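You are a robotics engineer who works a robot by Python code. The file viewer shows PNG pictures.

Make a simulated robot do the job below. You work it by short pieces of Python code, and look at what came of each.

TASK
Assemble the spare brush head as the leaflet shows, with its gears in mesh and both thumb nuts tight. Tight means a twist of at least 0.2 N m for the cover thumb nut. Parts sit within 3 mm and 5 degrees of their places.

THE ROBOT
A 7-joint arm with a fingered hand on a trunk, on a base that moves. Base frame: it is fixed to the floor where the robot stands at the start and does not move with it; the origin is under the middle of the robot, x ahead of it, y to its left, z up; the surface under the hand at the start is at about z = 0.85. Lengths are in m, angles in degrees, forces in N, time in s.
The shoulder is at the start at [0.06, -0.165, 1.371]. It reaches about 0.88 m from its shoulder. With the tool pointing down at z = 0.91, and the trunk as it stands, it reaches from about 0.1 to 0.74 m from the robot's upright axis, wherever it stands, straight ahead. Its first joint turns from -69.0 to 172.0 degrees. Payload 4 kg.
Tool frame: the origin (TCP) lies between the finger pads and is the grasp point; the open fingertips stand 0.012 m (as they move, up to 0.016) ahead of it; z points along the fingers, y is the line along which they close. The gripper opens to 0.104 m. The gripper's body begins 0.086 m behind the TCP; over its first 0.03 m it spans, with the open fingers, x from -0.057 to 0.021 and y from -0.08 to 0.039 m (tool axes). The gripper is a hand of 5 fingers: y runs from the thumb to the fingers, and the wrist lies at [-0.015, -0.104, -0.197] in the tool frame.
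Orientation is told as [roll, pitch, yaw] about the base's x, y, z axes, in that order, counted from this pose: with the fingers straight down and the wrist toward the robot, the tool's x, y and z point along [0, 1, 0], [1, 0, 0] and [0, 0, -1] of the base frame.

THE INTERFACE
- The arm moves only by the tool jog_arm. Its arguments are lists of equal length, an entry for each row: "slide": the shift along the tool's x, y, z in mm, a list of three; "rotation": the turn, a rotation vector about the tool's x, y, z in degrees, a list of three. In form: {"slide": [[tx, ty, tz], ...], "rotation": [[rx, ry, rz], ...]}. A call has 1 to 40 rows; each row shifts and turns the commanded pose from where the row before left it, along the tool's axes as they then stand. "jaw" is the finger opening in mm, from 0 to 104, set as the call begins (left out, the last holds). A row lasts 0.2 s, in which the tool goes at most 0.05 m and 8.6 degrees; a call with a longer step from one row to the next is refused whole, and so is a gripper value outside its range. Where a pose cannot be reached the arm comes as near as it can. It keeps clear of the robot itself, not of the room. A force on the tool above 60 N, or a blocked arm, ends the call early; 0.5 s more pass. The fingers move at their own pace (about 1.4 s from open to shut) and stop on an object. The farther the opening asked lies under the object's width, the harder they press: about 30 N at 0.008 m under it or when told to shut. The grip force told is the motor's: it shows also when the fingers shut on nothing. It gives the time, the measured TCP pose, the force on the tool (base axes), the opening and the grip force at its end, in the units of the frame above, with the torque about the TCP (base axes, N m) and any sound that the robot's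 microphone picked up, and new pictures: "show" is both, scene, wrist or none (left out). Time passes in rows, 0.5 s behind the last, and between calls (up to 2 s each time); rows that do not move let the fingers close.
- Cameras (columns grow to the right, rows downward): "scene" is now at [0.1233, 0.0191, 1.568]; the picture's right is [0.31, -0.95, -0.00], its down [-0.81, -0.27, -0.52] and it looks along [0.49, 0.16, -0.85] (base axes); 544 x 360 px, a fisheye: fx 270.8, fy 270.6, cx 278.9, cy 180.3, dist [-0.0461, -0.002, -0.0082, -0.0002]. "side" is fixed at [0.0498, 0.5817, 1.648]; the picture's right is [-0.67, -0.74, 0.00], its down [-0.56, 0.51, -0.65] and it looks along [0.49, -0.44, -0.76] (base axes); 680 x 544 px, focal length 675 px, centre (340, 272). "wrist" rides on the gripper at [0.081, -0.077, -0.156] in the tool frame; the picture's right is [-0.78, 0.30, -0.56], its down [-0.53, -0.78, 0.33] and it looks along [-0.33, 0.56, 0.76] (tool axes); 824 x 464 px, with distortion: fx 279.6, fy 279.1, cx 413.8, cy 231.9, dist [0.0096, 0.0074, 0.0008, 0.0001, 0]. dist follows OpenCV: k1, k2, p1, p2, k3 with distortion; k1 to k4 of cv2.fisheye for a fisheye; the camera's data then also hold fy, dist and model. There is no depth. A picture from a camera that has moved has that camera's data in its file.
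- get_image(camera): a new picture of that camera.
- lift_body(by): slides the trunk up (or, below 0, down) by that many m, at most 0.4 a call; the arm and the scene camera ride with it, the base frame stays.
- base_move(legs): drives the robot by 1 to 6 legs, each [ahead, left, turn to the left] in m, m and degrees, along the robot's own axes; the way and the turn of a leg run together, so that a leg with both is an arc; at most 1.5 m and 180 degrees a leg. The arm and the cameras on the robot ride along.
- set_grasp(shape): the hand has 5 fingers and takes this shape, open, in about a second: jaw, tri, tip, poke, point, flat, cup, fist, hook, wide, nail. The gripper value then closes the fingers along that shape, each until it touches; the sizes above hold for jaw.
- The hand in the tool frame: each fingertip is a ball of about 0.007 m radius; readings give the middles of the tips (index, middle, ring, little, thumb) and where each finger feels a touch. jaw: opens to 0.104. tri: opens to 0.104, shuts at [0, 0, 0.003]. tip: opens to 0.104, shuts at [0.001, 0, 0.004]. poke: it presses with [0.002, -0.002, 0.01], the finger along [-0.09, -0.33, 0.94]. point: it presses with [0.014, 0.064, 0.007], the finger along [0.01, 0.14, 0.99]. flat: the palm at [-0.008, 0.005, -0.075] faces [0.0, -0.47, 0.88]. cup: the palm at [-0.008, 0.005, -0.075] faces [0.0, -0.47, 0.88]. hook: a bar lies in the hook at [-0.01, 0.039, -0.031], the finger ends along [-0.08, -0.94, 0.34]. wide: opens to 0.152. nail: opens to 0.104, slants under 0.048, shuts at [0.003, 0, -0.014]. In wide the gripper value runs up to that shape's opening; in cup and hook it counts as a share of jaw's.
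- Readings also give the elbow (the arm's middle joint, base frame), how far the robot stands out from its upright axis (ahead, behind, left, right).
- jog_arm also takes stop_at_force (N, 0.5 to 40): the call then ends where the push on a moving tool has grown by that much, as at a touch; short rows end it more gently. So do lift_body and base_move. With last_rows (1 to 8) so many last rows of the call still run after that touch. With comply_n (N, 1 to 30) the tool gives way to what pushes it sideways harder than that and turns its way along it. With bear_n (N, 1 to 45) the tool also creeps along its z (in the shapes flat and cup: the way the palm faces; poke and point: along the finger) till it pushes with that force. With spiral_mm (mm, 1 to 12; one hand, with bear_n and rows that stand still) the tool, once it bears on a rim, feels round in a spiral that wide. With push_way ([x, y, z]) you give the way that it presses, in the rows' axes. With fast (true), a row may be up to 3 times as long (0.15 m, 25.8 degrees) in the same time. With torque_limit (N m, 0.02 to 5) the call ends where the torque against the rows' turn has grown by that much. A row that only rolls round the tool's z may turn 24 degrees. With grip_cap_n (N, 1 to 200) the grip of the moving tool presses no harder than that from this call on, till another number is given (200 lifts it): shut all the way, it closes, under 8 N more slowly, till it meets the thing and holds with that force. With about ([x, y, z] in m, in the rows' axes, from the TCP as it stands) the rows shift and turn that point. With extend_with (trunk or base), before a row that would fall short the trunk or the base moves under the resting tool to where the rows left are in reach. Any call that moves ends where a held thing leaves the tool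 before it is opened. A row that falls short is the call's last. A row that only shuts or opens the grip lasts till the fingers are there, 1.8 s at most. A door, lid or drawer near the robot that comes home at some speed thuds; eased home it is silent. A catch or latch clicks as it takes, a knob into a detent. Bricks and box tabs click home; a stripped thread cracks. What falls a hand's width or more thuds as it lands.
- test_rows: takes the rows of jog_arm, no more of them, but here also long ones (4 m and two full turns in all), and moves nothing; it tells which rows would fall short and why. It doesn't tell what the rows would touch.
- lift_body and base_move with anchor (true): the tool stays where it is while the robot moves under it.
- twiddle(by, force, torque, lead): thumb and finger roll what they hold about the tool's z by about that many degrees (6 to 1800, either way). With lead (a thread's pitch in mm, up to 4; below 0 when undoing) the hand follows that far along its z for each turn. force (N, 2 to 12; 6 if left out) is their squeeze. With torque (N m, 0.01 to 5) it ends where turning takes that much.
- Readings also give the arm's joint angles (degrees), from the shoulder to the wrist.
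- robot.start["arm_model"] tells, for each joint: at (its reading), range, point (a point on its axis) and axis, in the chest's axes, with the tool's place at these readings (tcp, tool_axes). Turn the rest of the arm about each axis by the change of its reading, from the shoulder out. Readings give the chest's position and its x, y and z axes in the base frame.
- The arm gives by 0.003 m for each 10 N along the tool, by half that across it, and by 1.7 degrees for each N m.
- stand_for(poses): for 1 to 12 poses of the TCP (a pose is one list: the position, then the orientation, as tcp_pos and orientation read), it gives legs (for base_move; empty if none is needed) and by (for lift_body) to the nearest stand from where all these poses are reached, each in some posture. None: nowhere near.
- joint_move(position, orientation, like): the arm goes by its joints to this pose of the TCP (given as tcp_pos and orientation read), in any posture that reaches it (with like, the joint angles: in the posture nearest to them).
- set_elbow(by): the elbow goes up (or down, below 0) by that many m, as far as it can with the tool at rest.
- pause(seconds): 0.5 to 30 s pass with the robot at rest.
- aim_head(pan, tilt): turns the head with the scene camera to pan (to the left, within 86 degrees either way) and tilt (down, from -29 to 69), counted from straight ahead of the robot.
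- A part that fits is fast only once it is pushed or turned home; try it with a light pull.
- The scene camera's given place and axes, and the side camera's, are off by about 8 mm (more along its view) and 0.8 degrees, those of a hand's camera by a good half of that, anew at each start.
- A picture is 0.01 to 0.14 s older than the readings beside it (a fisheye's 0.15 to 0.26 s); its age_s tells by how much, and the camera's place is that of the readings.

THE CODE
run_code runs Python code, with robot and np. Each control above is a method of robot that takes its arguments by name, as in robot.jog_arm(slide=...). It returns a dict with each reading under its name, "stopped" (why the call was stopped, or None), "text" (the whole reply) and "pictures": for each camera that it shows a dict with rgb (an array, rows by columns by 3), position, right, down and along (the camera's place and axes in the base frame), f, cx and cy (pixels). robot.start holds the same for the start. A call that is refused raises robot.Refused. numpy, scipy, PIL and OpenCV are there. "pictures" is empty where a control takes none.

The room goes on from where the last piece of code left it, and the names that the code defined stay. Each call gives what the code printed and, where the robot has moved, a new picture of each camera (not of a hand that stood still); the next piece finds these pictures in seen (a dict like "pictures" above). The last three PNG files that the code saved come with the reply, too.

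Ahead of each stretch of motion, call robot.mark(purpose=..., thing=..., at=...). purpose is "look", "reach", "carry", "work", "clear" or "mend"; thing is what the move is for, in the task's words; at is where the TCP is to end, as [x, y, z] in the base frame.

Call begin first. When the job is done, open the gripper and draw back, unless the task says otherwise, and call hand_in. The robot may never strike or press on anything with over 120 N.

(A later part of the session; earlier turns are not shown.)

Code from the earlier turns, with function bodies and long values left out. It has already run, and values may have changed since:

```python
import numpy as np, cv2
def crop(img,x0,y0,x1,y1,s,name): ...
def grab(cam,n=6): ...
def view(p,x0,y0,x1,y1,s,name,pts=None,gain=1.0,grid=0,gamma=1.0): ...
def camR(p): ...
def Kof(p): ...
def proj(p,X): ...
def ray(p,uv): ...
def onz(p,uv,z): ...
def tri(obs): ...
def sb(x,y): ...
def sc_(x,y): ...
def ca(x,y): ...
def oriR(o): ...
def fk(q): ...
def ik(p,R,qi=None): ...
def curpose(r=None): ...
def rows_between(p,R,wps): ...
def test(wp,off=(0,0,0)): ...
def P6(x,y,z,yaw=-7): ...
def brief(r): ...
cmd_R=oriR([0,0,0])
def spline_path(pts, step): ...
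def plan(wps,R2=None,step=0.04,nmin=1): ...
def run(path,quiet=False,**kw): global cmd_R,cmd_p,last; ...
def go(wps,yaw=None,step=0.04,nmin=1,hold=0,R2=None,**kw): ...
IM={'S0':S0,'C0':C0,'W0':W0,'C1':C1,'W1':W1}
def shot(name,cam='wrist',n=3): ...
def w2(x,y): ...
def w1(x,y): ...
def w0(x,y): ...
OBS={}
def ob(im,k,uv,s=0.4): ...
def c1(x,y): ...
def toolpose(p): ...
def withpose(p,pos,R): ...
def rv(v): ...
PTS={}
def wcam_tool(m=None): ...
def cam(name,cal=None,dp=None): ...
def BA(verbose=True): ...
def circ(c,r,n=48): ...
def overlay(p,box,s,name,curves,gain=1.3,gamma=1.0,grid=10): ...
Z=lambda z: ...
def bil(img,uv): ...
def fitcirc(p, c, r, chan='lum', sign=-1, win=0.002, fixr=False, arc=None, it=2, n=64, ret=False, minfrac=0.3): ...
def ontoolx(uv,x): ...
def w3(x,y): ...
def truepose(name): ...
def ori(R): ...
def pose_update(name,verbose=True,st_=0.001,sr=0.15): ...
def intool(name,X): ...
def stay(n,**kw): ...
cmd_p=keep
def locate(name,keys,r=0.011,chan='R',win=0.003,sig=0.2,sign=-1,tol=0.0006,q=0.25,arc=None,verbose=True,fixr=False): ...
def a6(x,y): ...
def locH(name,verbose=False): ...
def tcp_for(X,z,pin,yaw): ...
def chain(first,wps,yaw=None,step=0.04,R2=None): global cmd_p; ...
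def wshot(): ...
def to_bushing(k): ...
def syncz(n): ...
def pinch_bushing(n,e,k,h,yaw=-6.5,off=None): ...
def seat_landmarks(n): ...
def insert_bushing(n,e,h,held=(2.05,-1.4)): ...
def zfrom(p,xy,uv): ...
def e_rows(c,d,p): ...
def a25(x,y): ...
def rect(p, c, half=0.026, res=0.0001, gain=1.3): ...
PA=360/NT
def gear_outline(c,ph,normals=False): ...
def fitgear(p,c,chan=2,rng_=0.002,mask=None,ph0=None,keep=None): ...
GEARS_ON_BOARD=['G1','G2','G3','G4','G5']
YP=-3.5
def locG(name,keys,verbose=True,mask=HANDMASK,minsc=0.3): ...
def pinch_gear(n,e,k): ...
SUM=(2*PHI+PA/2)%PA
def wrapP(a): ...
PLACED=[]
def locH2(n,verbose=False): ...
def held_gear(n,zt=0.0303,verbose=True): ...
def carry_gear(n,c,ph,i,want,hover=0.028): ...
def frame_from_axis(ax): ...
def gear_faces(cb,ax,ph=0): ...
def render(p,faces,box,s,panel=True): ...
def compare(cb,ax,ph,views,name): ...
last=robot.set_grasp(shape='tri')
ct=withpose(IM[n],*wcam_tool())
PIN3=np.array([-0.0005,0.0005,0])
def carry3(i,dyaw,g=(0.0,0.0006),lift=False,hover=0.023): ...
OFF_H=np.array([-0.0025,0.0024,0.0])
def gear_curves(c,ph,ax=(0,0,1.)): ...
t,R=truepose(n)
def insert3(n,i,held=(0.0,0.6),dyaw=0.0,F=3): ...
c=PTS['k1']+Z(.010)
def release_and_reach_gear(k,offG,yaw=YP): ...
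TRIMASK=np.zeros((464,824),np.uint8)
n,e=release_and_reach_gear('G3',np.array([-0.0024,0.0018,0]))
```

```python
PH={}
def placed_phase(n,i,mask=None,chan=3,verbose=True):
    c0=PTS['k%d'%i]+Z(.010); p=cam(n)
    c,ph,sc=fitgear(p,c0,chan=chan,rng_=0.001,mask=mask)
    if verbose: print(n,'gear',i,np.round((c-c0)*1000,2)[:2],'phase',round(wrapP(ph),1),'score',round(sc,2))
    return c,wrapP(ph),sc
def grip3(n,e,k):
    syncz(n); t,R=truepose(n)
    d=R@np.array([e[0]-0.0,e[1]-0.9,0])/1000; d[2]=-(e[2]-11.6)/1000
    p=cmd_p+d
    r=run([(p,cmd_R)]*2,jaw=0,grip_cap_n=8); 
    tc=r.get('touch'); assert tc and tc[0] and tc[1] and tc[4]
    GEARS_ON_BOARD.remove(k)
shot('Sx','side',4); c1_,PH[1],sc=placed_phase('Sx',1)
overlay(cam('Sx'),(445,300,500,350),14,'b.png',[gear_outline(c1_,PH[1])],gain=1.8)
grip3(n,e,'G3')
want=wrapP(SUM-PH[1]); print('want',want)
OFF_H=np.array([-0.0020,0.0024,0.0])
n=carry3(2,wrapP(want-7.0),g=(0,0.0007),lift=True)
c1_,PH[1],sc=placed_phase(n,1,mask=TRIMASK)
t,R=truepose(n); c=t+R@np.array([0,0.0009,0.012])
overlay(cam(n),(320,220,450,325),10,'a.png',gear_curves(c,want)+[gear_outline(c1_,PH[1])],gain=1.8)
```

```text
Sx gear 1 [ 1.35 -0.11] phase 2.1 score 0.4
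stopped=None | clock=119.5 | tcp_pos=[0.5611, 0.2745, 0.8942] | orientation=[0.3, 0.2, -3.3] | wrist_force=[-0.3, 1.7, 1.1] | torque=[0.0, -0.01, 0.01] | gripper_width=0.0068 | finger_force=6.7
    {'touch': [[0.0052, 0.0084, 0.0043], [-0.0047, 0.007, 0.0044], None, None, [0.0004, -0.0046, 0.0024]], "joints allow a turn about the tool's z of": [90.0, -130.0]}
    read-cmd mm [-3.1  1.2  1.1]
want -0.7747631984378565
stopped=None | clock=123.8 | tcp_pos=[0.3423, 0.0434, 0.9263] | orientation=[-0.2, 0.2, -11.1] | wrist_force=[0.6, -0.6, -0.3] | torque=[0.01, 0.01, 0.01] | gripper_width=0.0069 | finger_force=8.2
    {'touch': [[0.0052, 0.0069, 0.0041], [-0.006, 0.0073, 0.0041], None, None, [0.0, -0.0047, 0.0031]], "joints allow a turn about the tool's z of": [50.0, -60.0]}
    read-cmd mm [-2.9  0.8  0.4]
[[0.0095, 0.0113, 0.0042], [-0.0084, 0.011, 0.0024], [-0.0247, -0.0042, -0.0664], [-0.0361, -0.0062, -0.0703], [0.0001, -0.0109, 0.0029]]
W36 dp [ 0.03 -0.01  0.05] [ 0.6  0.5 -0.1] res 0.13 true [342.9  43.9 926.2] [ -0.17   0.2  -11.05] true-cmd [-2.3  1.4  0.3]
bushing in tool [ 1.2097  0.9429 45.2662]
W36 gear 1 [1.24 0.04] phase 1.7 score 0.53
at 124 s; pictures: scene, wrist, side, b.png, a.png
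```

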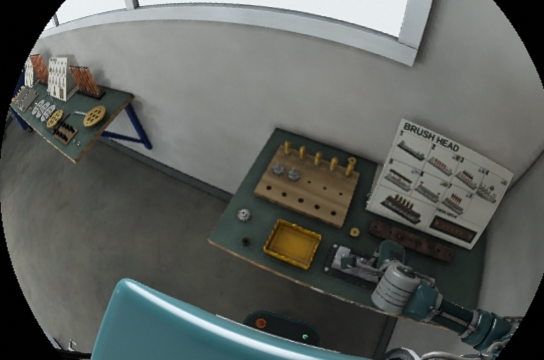

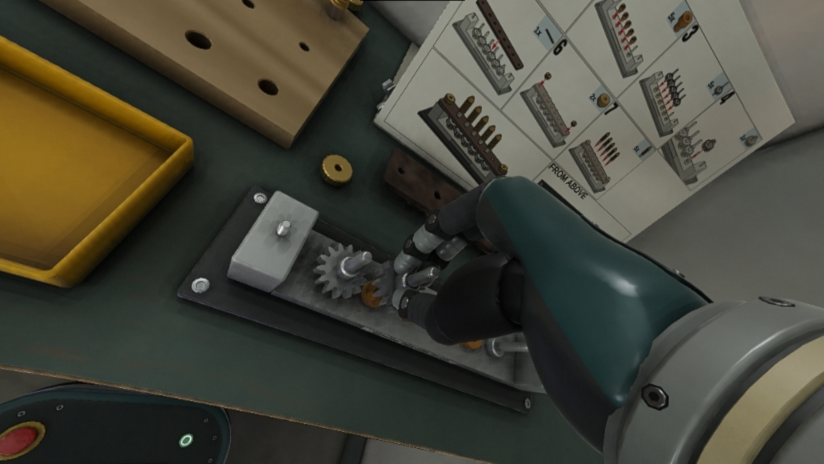

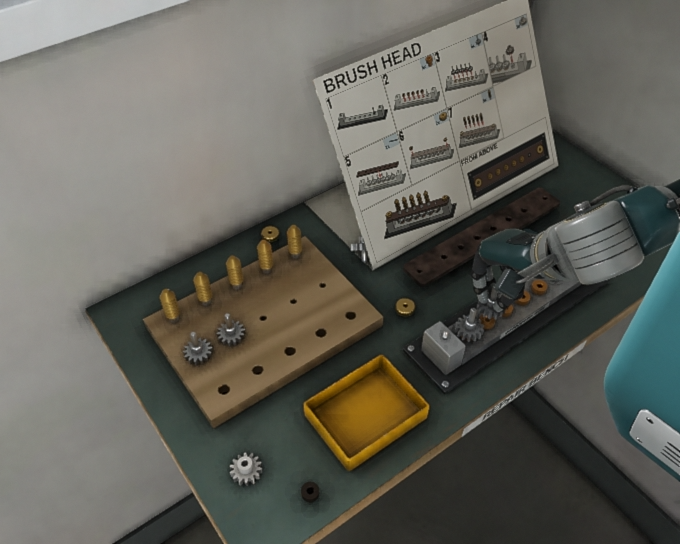

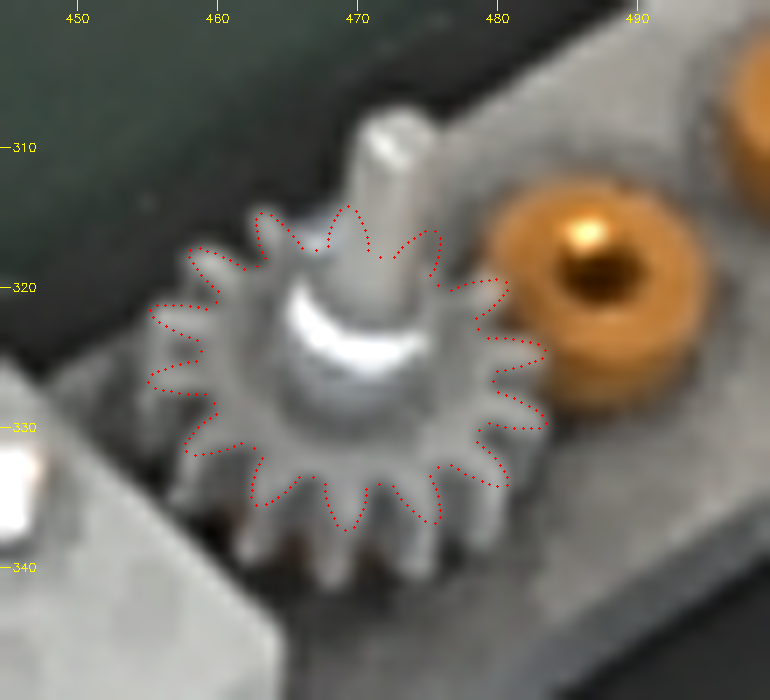

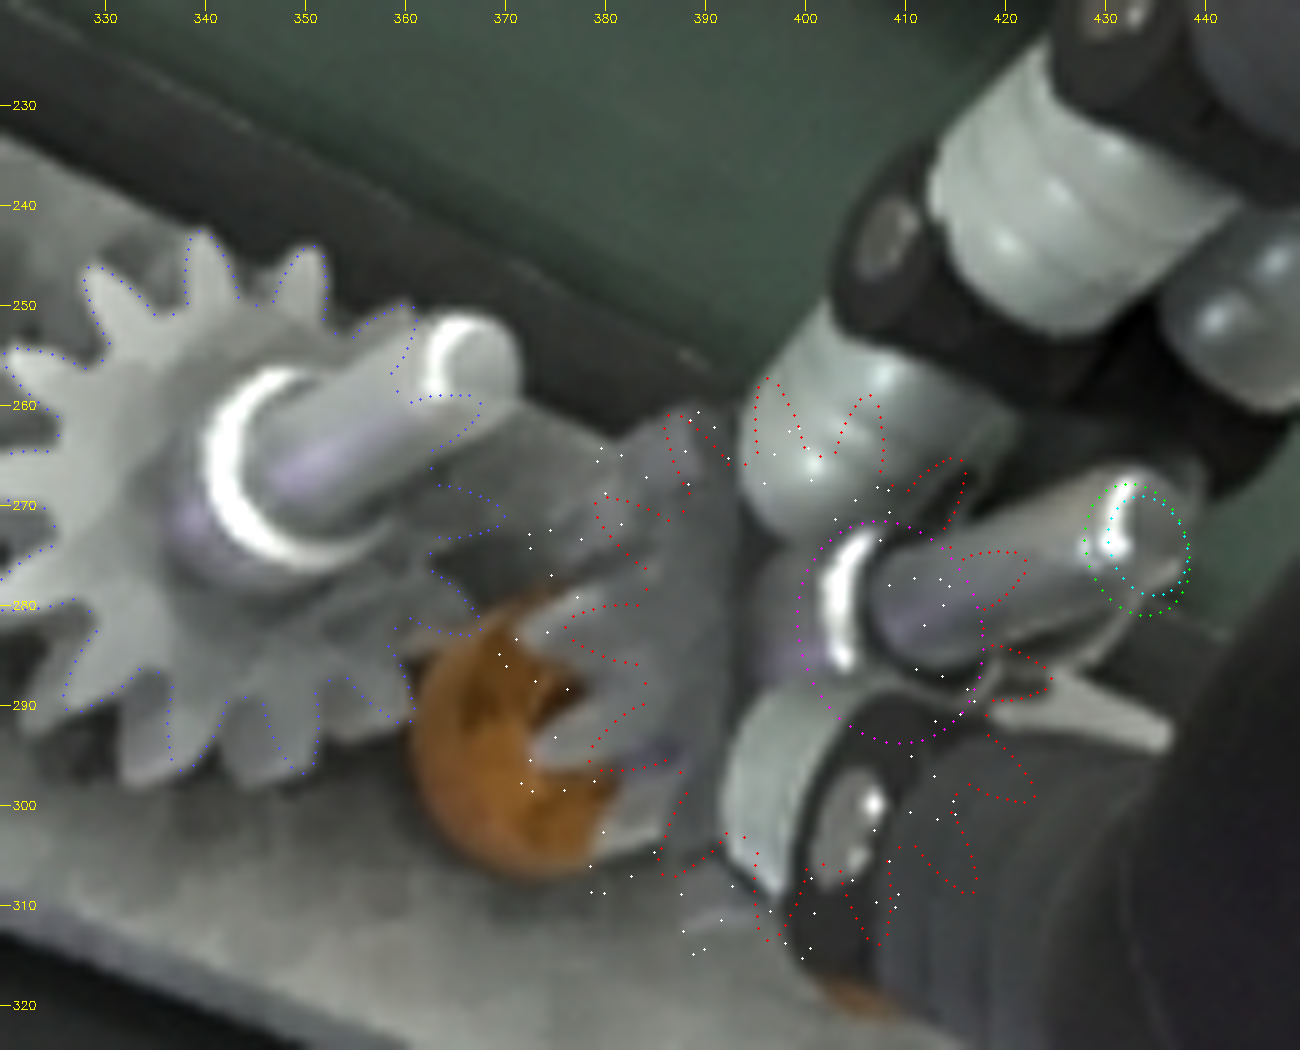

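```python
def want_phase(cprev,phprev,cnew):
    phi=np.degrees(np.arctan2(cnew[1]-cprev[1],cnew[0]-cprev[0])); return wrapP(2*phi+PA/2-phprev)
def tview(n,g,tilt=(0,0),ph=0,i=None,name='a.png',extra=[]):
    t,R=truepose(n); c=t+R@(np.array(g)/1000); ax=-(R@np.array([-tilt[0]/37,-tilt[1]/37,1.]))
    cv=gear_curves(c,ph,ax); cv[4]=gear_curves(c-ax/np.linalg.norm(ax)*.01,ph,ax)[0]
    overlay(cam(n),(355,250,445,320),15,name,cv+[np.vstack([circ(PTS['k%d'%i],.011)]+extra)],gain=2.0)
print('want',want_phase(c1_,PH[1],PTS['k2']))
print(fitcirc(cam(n),PTS['k2']-Z(0.008),0.011,'RB',-1,win=0.002,arc=[(60,200)],fixr=True),PTS['k2'])
tview(n,(-0.4,1.4,11.8),(0,0.1),-2.4,2)
```

```text
want -5.513414647485991
(array([0.3439, 0.045 , 0.8729]), 0.011, 0.12531811558306494, 25) [0.3438 0.0448 0.8809]
at 124 s; pictures: a.png
```

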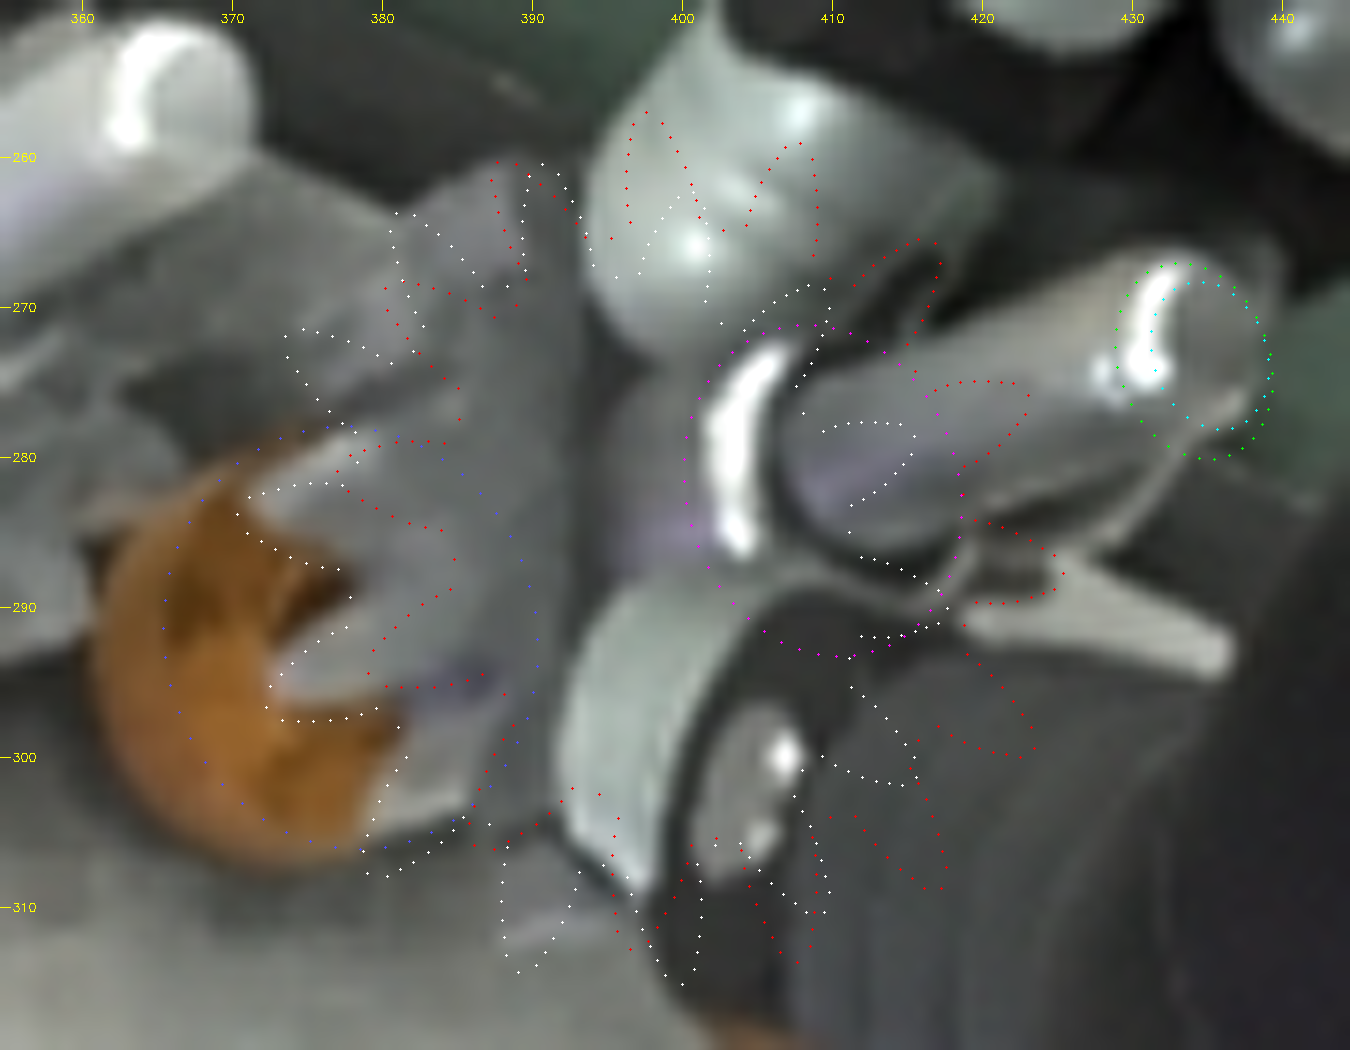

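```python
n,e=insert3(n,2,held=(-0.25,1.5),dyaw=-2.9)
c1_,PH[1],sc=placed_phase(n,1,mask=TRIMASK)
c=PTS['k2']+Z(.010)
overlay(cam(n),(320,220,450,325),10,'a.png',gear_curves(c,-5.5)+[gear_outline(c1_,PH[1])],gain=2)
```

```text
None [0.341, 0.0458, 0.9041] [-0.3, -0.7, 0.8] 0.0071 [[0.0051, 0.0067, 0.0038], [-0.006, 0.0072, 0.0039], None, None, [0.0002, -0.0059, 0.0032]]
W37 dp [-0.02  0.    0.06] [ 1.2 -0.2 -0.6] res 0.14 true [342.2  45.6 903.5] [ -0.12   0.2  -14.14] true-cmd [-2.7  1.5  1.2]
bushing in tool [-0.3011  1.8517 22.665 ]
W37 gear 1 [1.15 0.12] phase 2.0 score 0.46
at 126 s; pictures: scene, wrist, side, a.png
```

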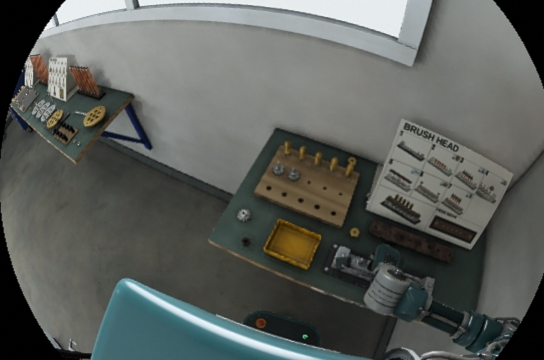

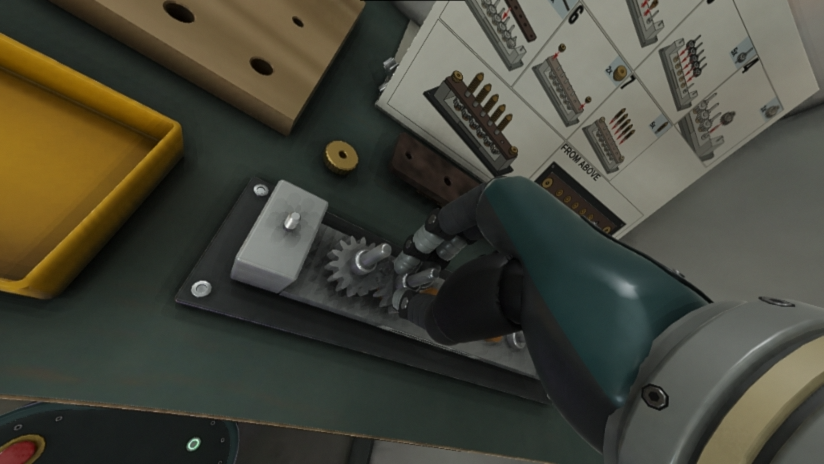

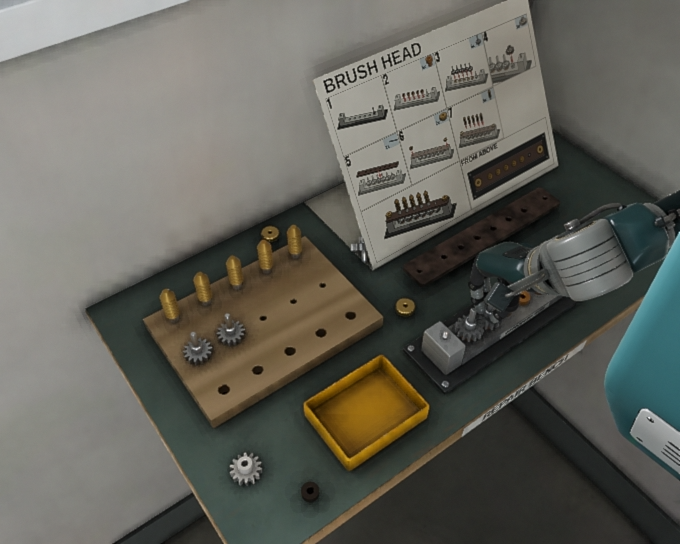

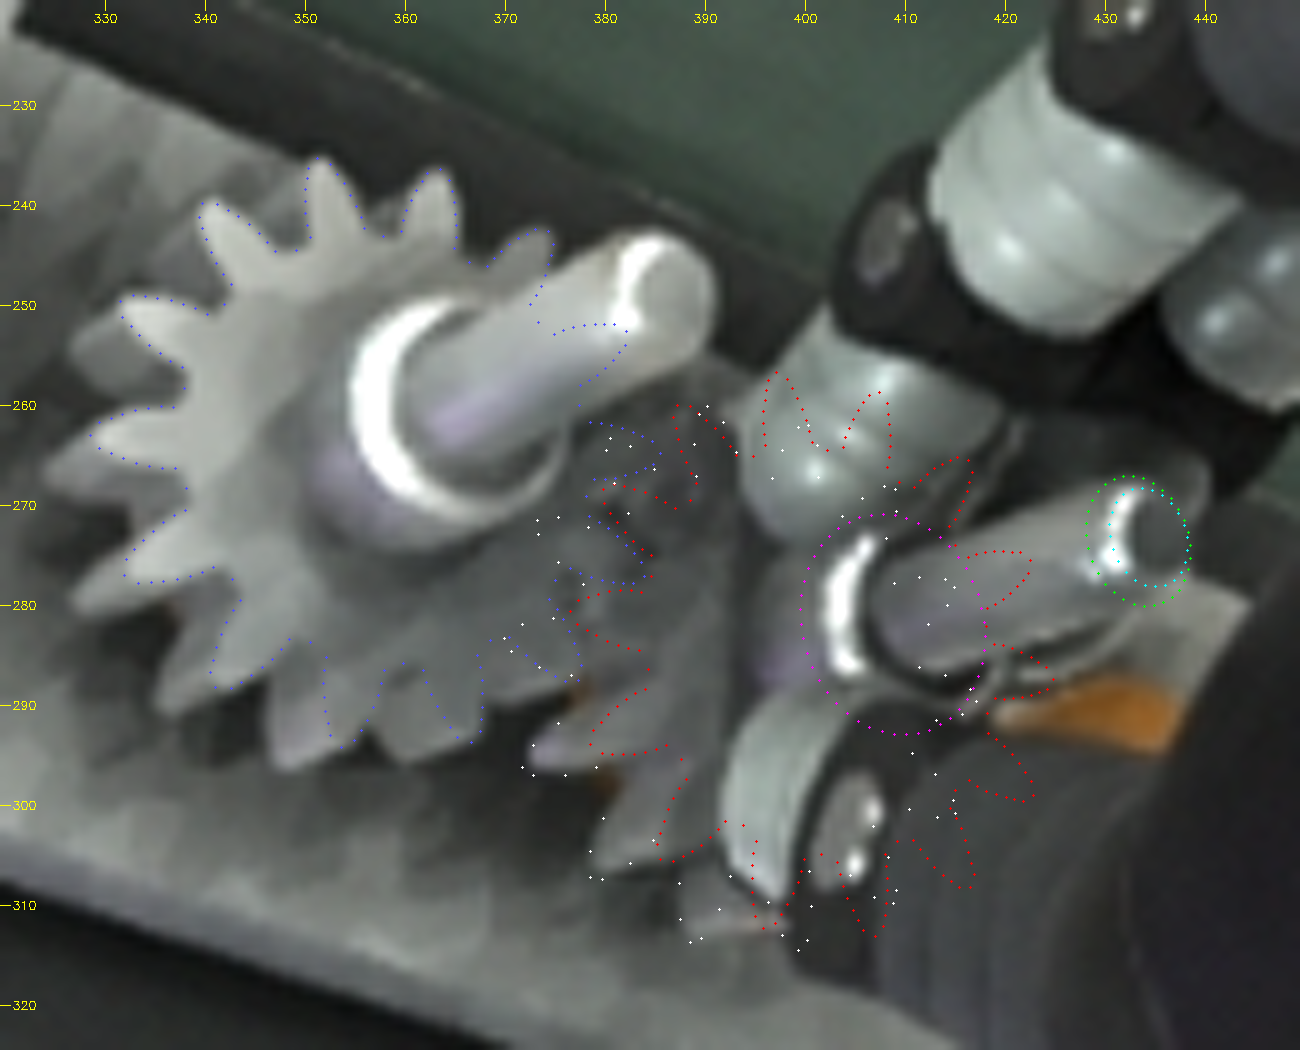

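```python
PLACED.append('P2'); CG={}
n,e=release_and_reach_gear('G2',np.array([-0.0018,0.0015,-0.0005]))
shot('Sx','side',4)
for i in (1,2): CG[i],PH[i],sc=placed_phase('Sx',i)
overlay(cam('Sx'),(445,285,520,350),12,'b.png',[gear_outline(CG[i],PH[i]) for i in (1,2)],gain=1.8)
view(IM[n],340,220,470,350,6,'a.png',gain=1.8,grid=10,pts=proj(cam(n),gear_outline(PTS['G2'],7.0)))
print(want_phase(CG[2],PH[2],PTS['k3']))
```

```text
stopped=None | clock=131.0 | tcp_pos=[0.5677, 0.3282, 0.8988] | orientation=[0.0, 0.1, -3.4] | wrist_force=[-0.6, 0.6, -0.3] | torque=[-0.01, 0.01, -0.01] | gripper_width=0.0224 | finger_force=0.1
    {"joints allow a turn about the tool's z of": [60.0, -120.0]}
    read-cmd mm [-2.7  2.3  1.8]
W38 G1 [0.35 0.86] phase 6.8 score 0.85
W38 G2 [0.01 1.12] phase 6.2 score 0.19
W38 dp [-0.04  0.01  0.08] [-0.3 -0.8  0.4] res 0.17 true [567.4 327.4 899.2] [-0.04  0.1  -3.32] true-cmd [-3.1  1.4  2.2]
gear in tool [-0.3536  1.7886 17.8756]
Sx gear 1 [ 1.55 -0.06] phase 2.9 score 0.41
Sx gear 2 [ 0.26 -0.97] phase -6.9 score 0.37
8.8994953655838
at 131 s; pictures: scene, wrist, side, b.png, a.png
```

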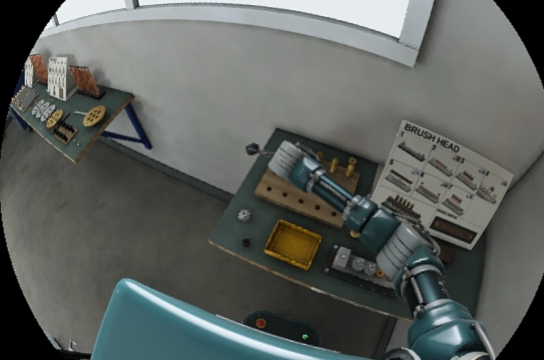

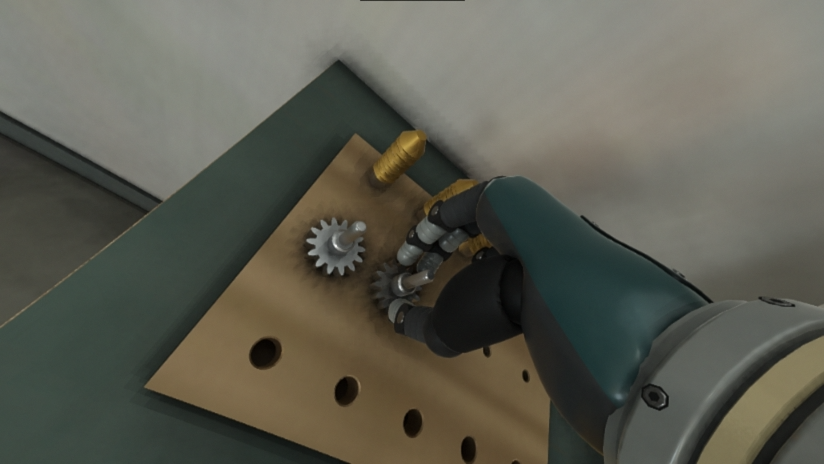

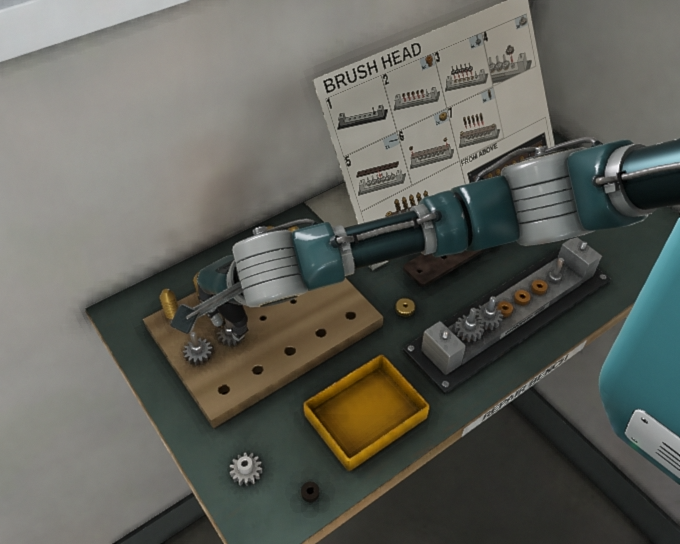

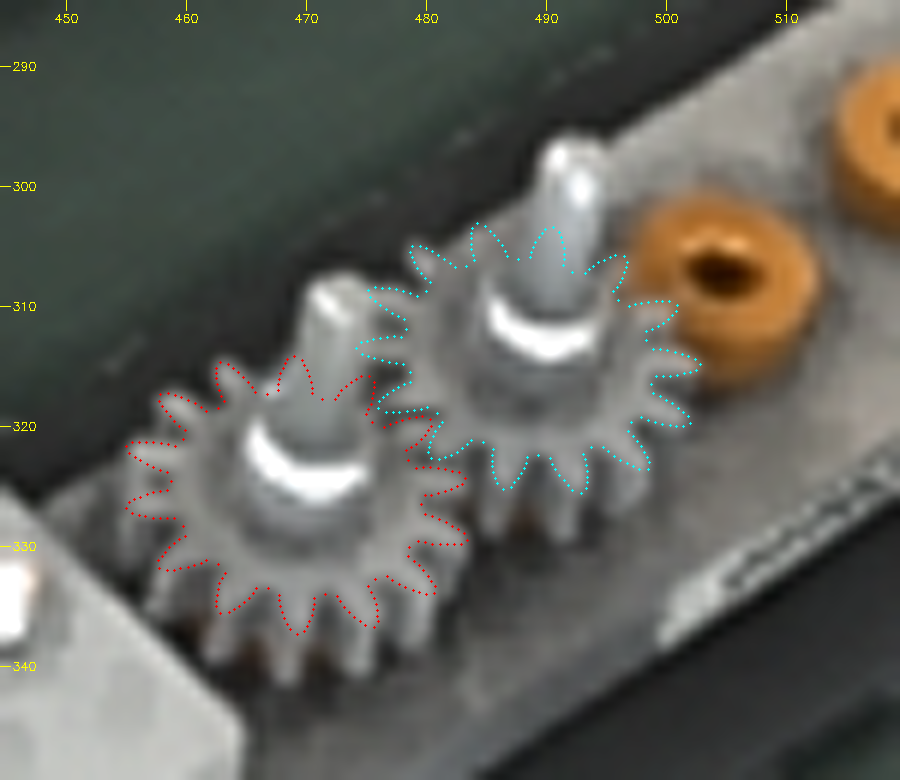

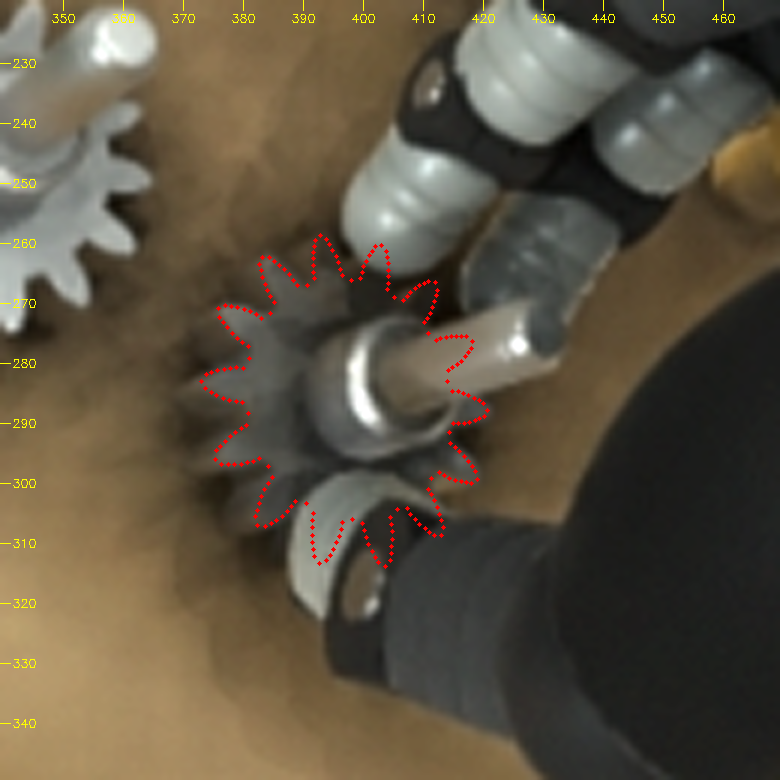

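```python
EH=['e%d'%i for i in range(1,6)]
for i in range(1,6): PTS['e%d'%i]=PTS['b%d'%i]-Z(0.008)
for im in('W26','W27','W29','W30','W32','W35','W28','W33','W36','S25'):
    locate(im,EH,r=0.0078,chan='R',sign=1,win=0.002,tol=0.001,q=0.2,sig=0.3,verbose=(im in('W30','W35')))
for k in EH:
    o=[(cam(i),OBS[(i,kk)][0]) for (i,kk) in OBS if kk==k]; X,res=tri(o); print(k,len(o),np.round((X-PTS[k])*1000,2),np.abs(res).max())
```

```text
W30 e1 [-0.11 -0.83] 7.23 0.02 42 
W30 e2 [-0.1  -0.19] 7.26 0.05 64 
W30 e3 [-0.47  0.58] 7.65 0.14 64 
W30 e4 [-0.2  1.1] 7.4 0.18 64 
W30 e5 [-0.07  1.6 ] 7.33 0.11 64 
W35 e1 [-0.39  0.17] 7.75 0.11 64 
W35 e2 [-0.46  0.59] 7.62 0.16 64 
W35 e3 [-0.31  1.27] 7.47 0.14 64 
W35 e4 [-0.09  1.86] 7.34 0.14 64 
e1 4 [-0.18  0.61 -2.34] 2.3
e2 7 [-0.38  0.35 -1.19] 1.5
e3 6 [-0.46  0.44 -1.56] 0.4
e4 7 [-0.35  0.26 -1.78] 0.5
e5 5 [-0.26  0.3  -1.57] 0.3
at 131 s; pictures: none, as the robot has not moved
```

```python
for i in range(1,6): PTS['e%d'%i]=PTS['b%d'%i]+np.array([-0.00035,0.00035,-0.0096])
def locE(n,verbose=False): return locate(n,EH,r=0.0074,chan='R',sign=1,win=0.002,tol=0.0005,q=0.2,sig=0.35,verbose=verbose)
locE(n,True); pose_update(n); e=intool(n,PTS['G2']); print(e)
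grip3(n,e,'G2')
want=want_phase(CG[2],PH[2],PTS['k3']); print('want',want)
OFF_H=np.array([-0.0024,0.0015,0.0])
n=carry3(3,wrapP(want-6.0),g=(0,0.0013),lift=True)
for i in (1,2): CG[i],PH[i],sc=placed_phase(n,i,mask=TRIMASK)
want=want_phase(CG[2],PH[2],PTS['k3']); print('want',want,'yaw',ori(cmd_R))
print(fitcirc(cam(n),PTS['k3']-Z(0.008),0.011,'RB',-1,win=0.002,arc=[(60,200)],fixr=True),PTS['k3'])
tview(n,(-0.1,1.5,11.8),(0,0.1),want,3)
```

```text
W38 e1 [-0.71 -0.18] 7.79 0.16 64 
W38 e2 [-0.27 -0.47] 7.51 0.13 64 
W38 e3 [-0.48 -0.86] 7.51 0.18 64 
W38 e4 [-0.23 -1.27] 7.31 0.17 64 
W38 dp [-0.01 -0.05 -0.06] [ 0.1 -1.  -0.7] res 0.54 true [567.8 327.2 898.1] [-0.01  0.04 -3.46] true-cmd [-2.7  1.2  1.1]
[-0.1599  1.353  16.7883]
stopped=None | clock=131.9 | tcp_pos=[0.5686, 0.3268, 0.8942] | orientation=[0.0, -0.2, -3.4] | wrist_force=[1.9, -0.5, 3.0] | torque=[-0.06, -0.03, 0.03] | gripper_width=0.0076 | finger_force=6.6
    {'touch': [None, [-0.0096, 0.0058, 0.01], None, None, [-0.0004, -0.008, 0.0036]], "joints allow a turn about the tool's z of": [60.0, -120.0]}
    read-cmd mm [-2.3  1.   1.3]
Traceback (most recent call last):
  File "code55", line 5, in <module>
    grip3(n,e,'G2')
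    ~~~~~^^^^^^^^^^
  File "code50", line 13, in grip3
    tc=r.get('touch'); assert tc and tc[0] and tc[1] and tc[4]
                              ^^^^^^^^^^^^^^^^^^^^^^^^^^^^^^^^
AssertionError
at 132 s; pictures: scene, wrist, side
```

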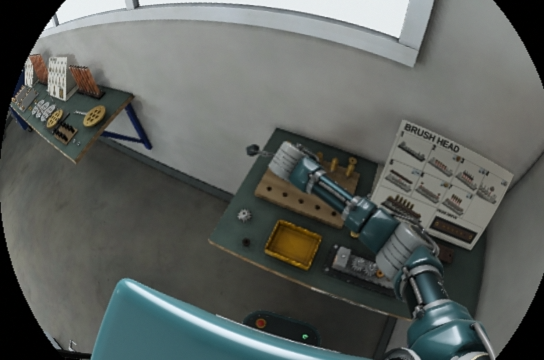

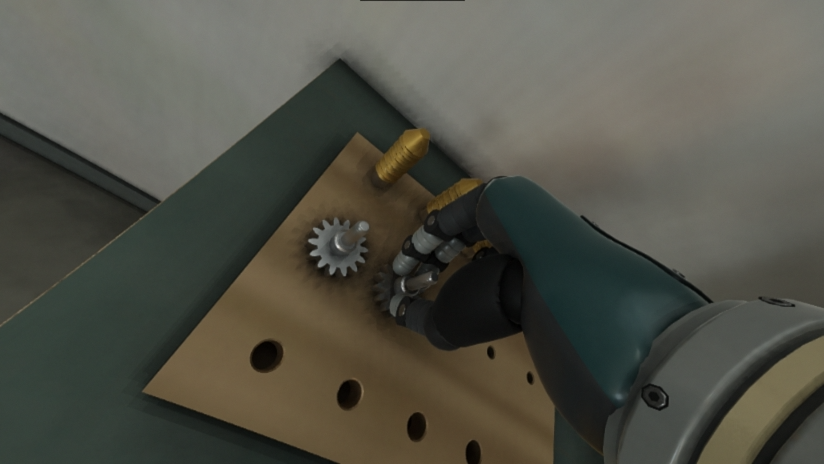

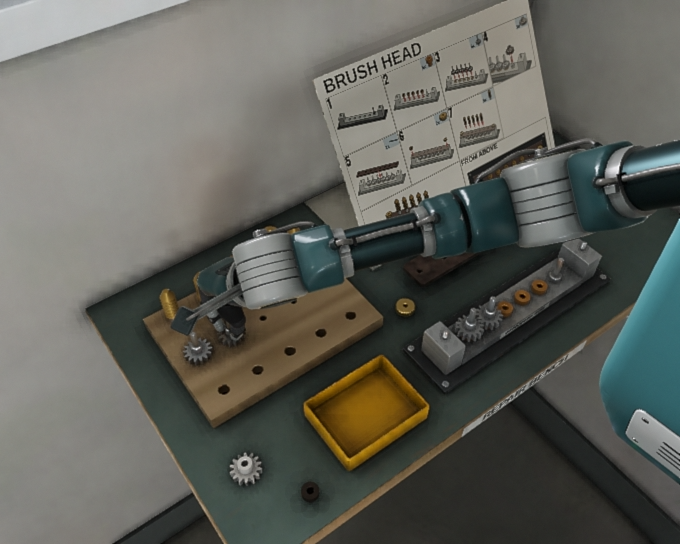

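```python
print(last['fingertips'])
p=cmd_p+[0,0,0.001]
r=run([(p,cmd_R)]*2); print(r['fingertips'])
n=wshot(); locG(n,['G1']); locE(n); pose_update(n); print(intool(n,PTS['G2']))
overlay(cam(n),(355,240,450,325),12,'a.png',gear_curves(PTS['G2'],7.0),gain=2)
```

```text
[[0.0089, 0.0106, 0.0036], [-0.0094, 0.0091, 0.0042], [-0.0248, -0.0065, -0.0553], [-0.0361, -0.0079, -0.0614], [-0.0003, -0.0162, 0.0031]]
stopped=None | clock=132.7 | tcp_pos=[0.5682, 0.3271, 0.893] | orientation=[0.0, -0.1, -3.4] | wrist_force=[-0.4, 0.1, 1.5] | torque=[0.03, -0.05, -0.02] | gripper_width=0.0083 | finger_force=8.4
    {'touch': [[0.0052, 0.0083, 0.0072], [-0.0065, 0.0057, 0.004], None, None, [-0.0003, -0.0062, 0.0037]], "joints allow a turn about the tool's z of": [60.0, -110.0]}
    read-cmd mm [-2.7  1.3 -0.9]
[[0.0089, 0.0106, 0.0036], [-0.0081, 0.0103, 0.004], [-0.0249, -0.0058, -0.0626], [-0.0362, -0.0069, -0.0663], [0.0, -0.0117, 0.0031]]
W39 G1 [-0.4  -0.51] phase 6.7 score 0.85
W39 dp [ 0.    0.01 -0.05] [0.1 0.5 0.4] res 0.27 true [568.3 327.6 893.4] [-0.   -0.09 -3.45] true-cmd [-2.6  1.8 -0.5]
[-0.624   0.8013 12.0593]
at 133 s; pictures: scene, wrist, side, a.png
```

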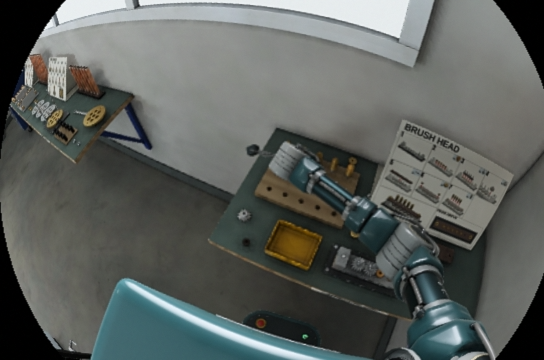

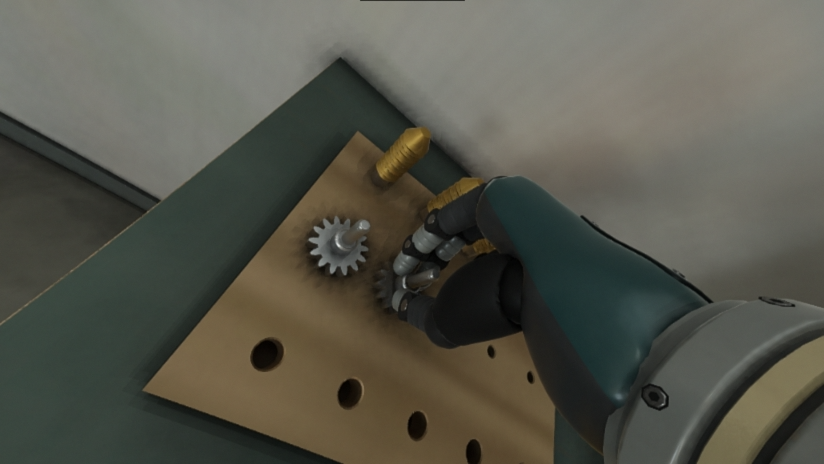

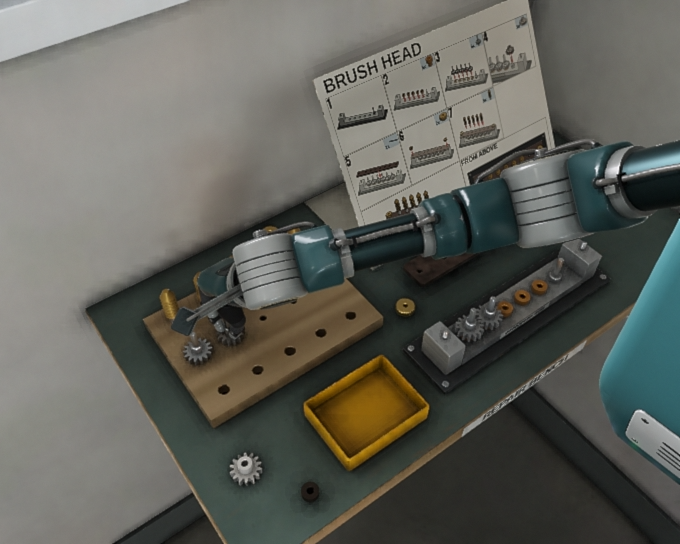

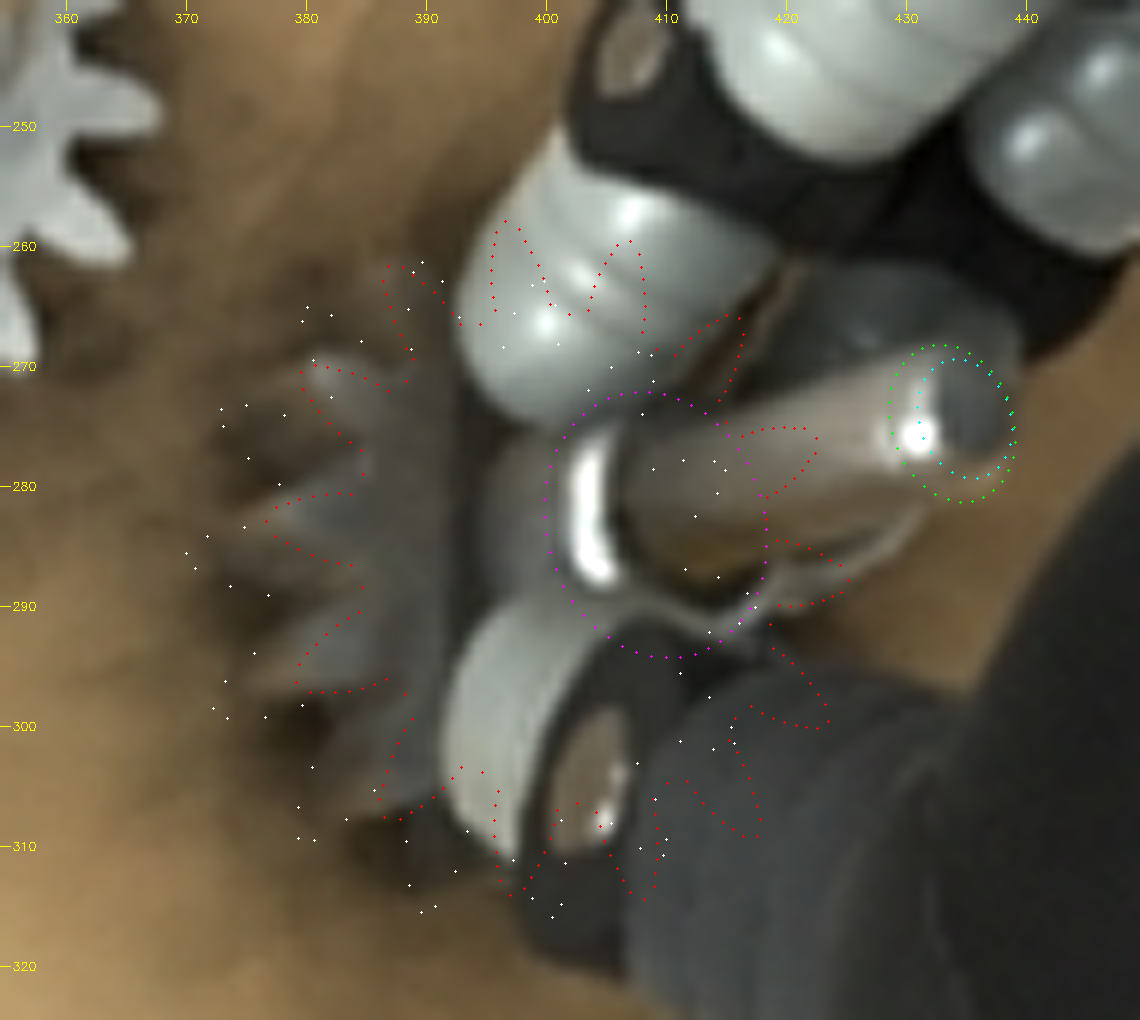

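```python
GEARS_ON_BOARD.remove('G2'); syncz(n)
want=want_phase(CG[2],PH[2],PTS['k3']); print('want',want)
OFF_H=np.array([-0.0024,0.0015,0.0])
n=carry3(3,wrapP(want-5.5),g=(-0.0003,0.001),lift=True)
for i in (1,2): CG[i],PH[i],sc=placed_phase(n,i,mask=TRIMASK)
want=want_phase(CG[2],PH[2],PTS['k3']); print('want',want,'yaw',ori(cmd_R))
print(fitcirc(cam(n),PTS['k3']-Z(0.008),0.011,'RB',-1,win=0.002,arc=[(60,200)],fixr=True),PTS['k3'])
tview(n,(-0.3,1.0,11.8),(0,0.0),want,3)
```

```text
want 8.8994953655838
stopped=None | clock=138.3 | tcp_pos=[0.3396, 0.0108, 0.927] | orientation=[0.1, 0.4, -0.3] | wrist_force=[-0.4, -0.1, -1.2] | torque=[0.01, -0.04, 0.02] | gripper_width=0.0072 | finger_force=7.9
    {'touch': [[0.0051, 0.0071, 0.0043], [-0.0064, 0.0057, 0.0041], None, None, [0.0, -0.0056, 0.0031]], "joints allow a turn about the tool's z of": [90.0, -40.0]}
    read-cmd mm [-2.7  2.2  1.1]
[[0.0089, 0.0106, 0.0036], [-0.0103, 0.0098, 0.0038], [-0.0262, -0.004, -0.0666], [-0.0371, -0.0048, -0.0713], [0.0, -0.0117, 0.0031]]
W40 dp [ 0.01 -0.02  0.02] [ 0.8 -0.3  0.1] res 0.12 true [340.4  10.5 927.1] [ 0.11  0.38 -0.28] true-cmd [-1.9  1.9  1.2]
bushing in tool [-0.7761  0.8026 46.1819]
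W40 gear 1 [1.35 0.03] phase 2.1 score 0.78
W40 gear 2 [ 0.19 -0.7 ] phase -7.3 score 0.51
want 9.644157815292612 yaw [ 0.      0.     -0.1005]
(array([0.3409, 0.0098, 0.8729]), 0.011, 0.2855664332733227, 25) [0.3409 0.0098 0.8809]
at 138 s; pictures: scene, wrist, side, a.png
```

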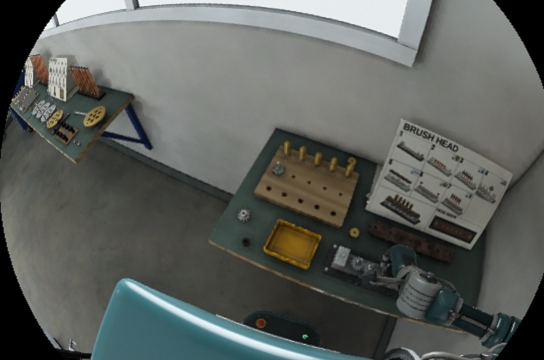

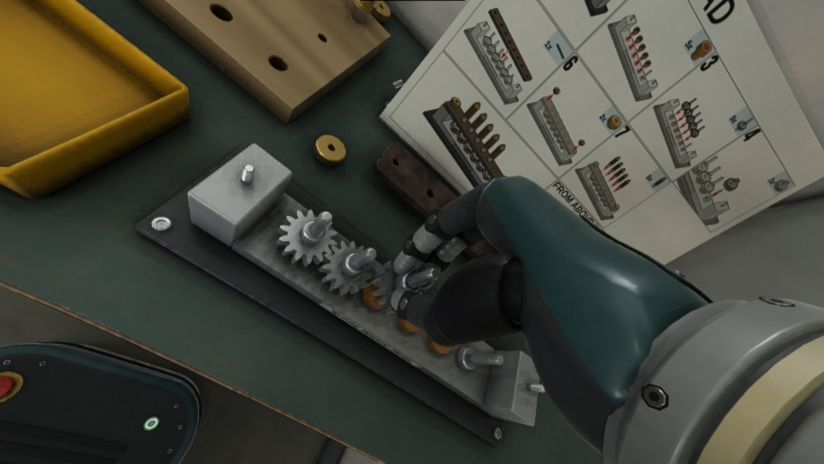

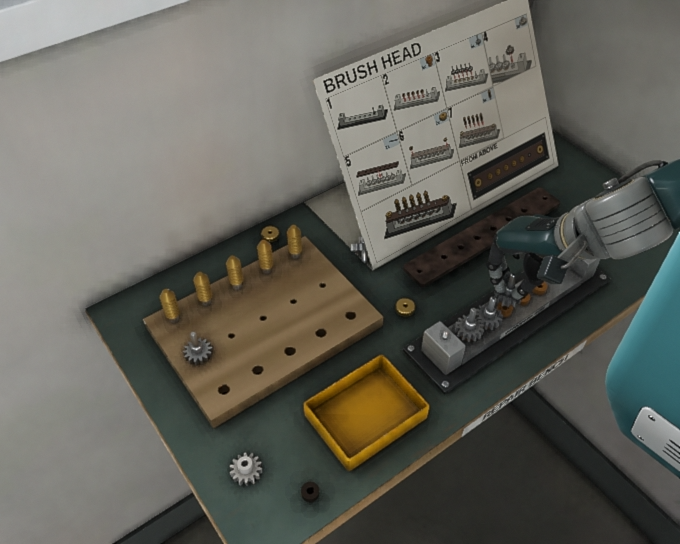

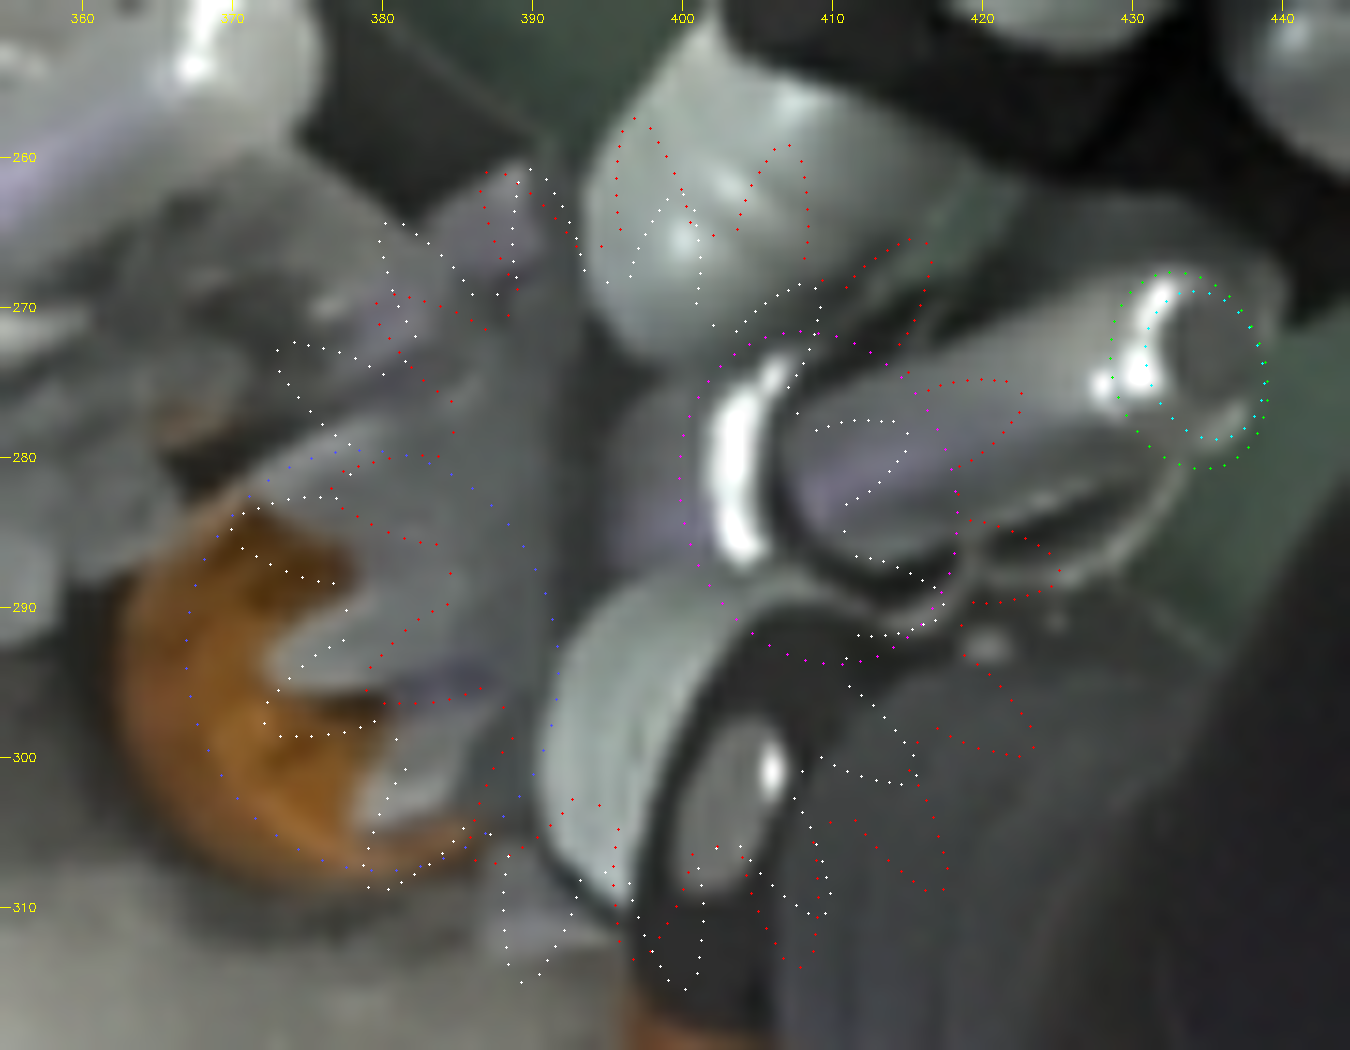

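```python
tview(n,(-0.2,1.2,11.8),(0,0.1),4.7,3)
```

```text
at 138 s; pictures: a.png
```

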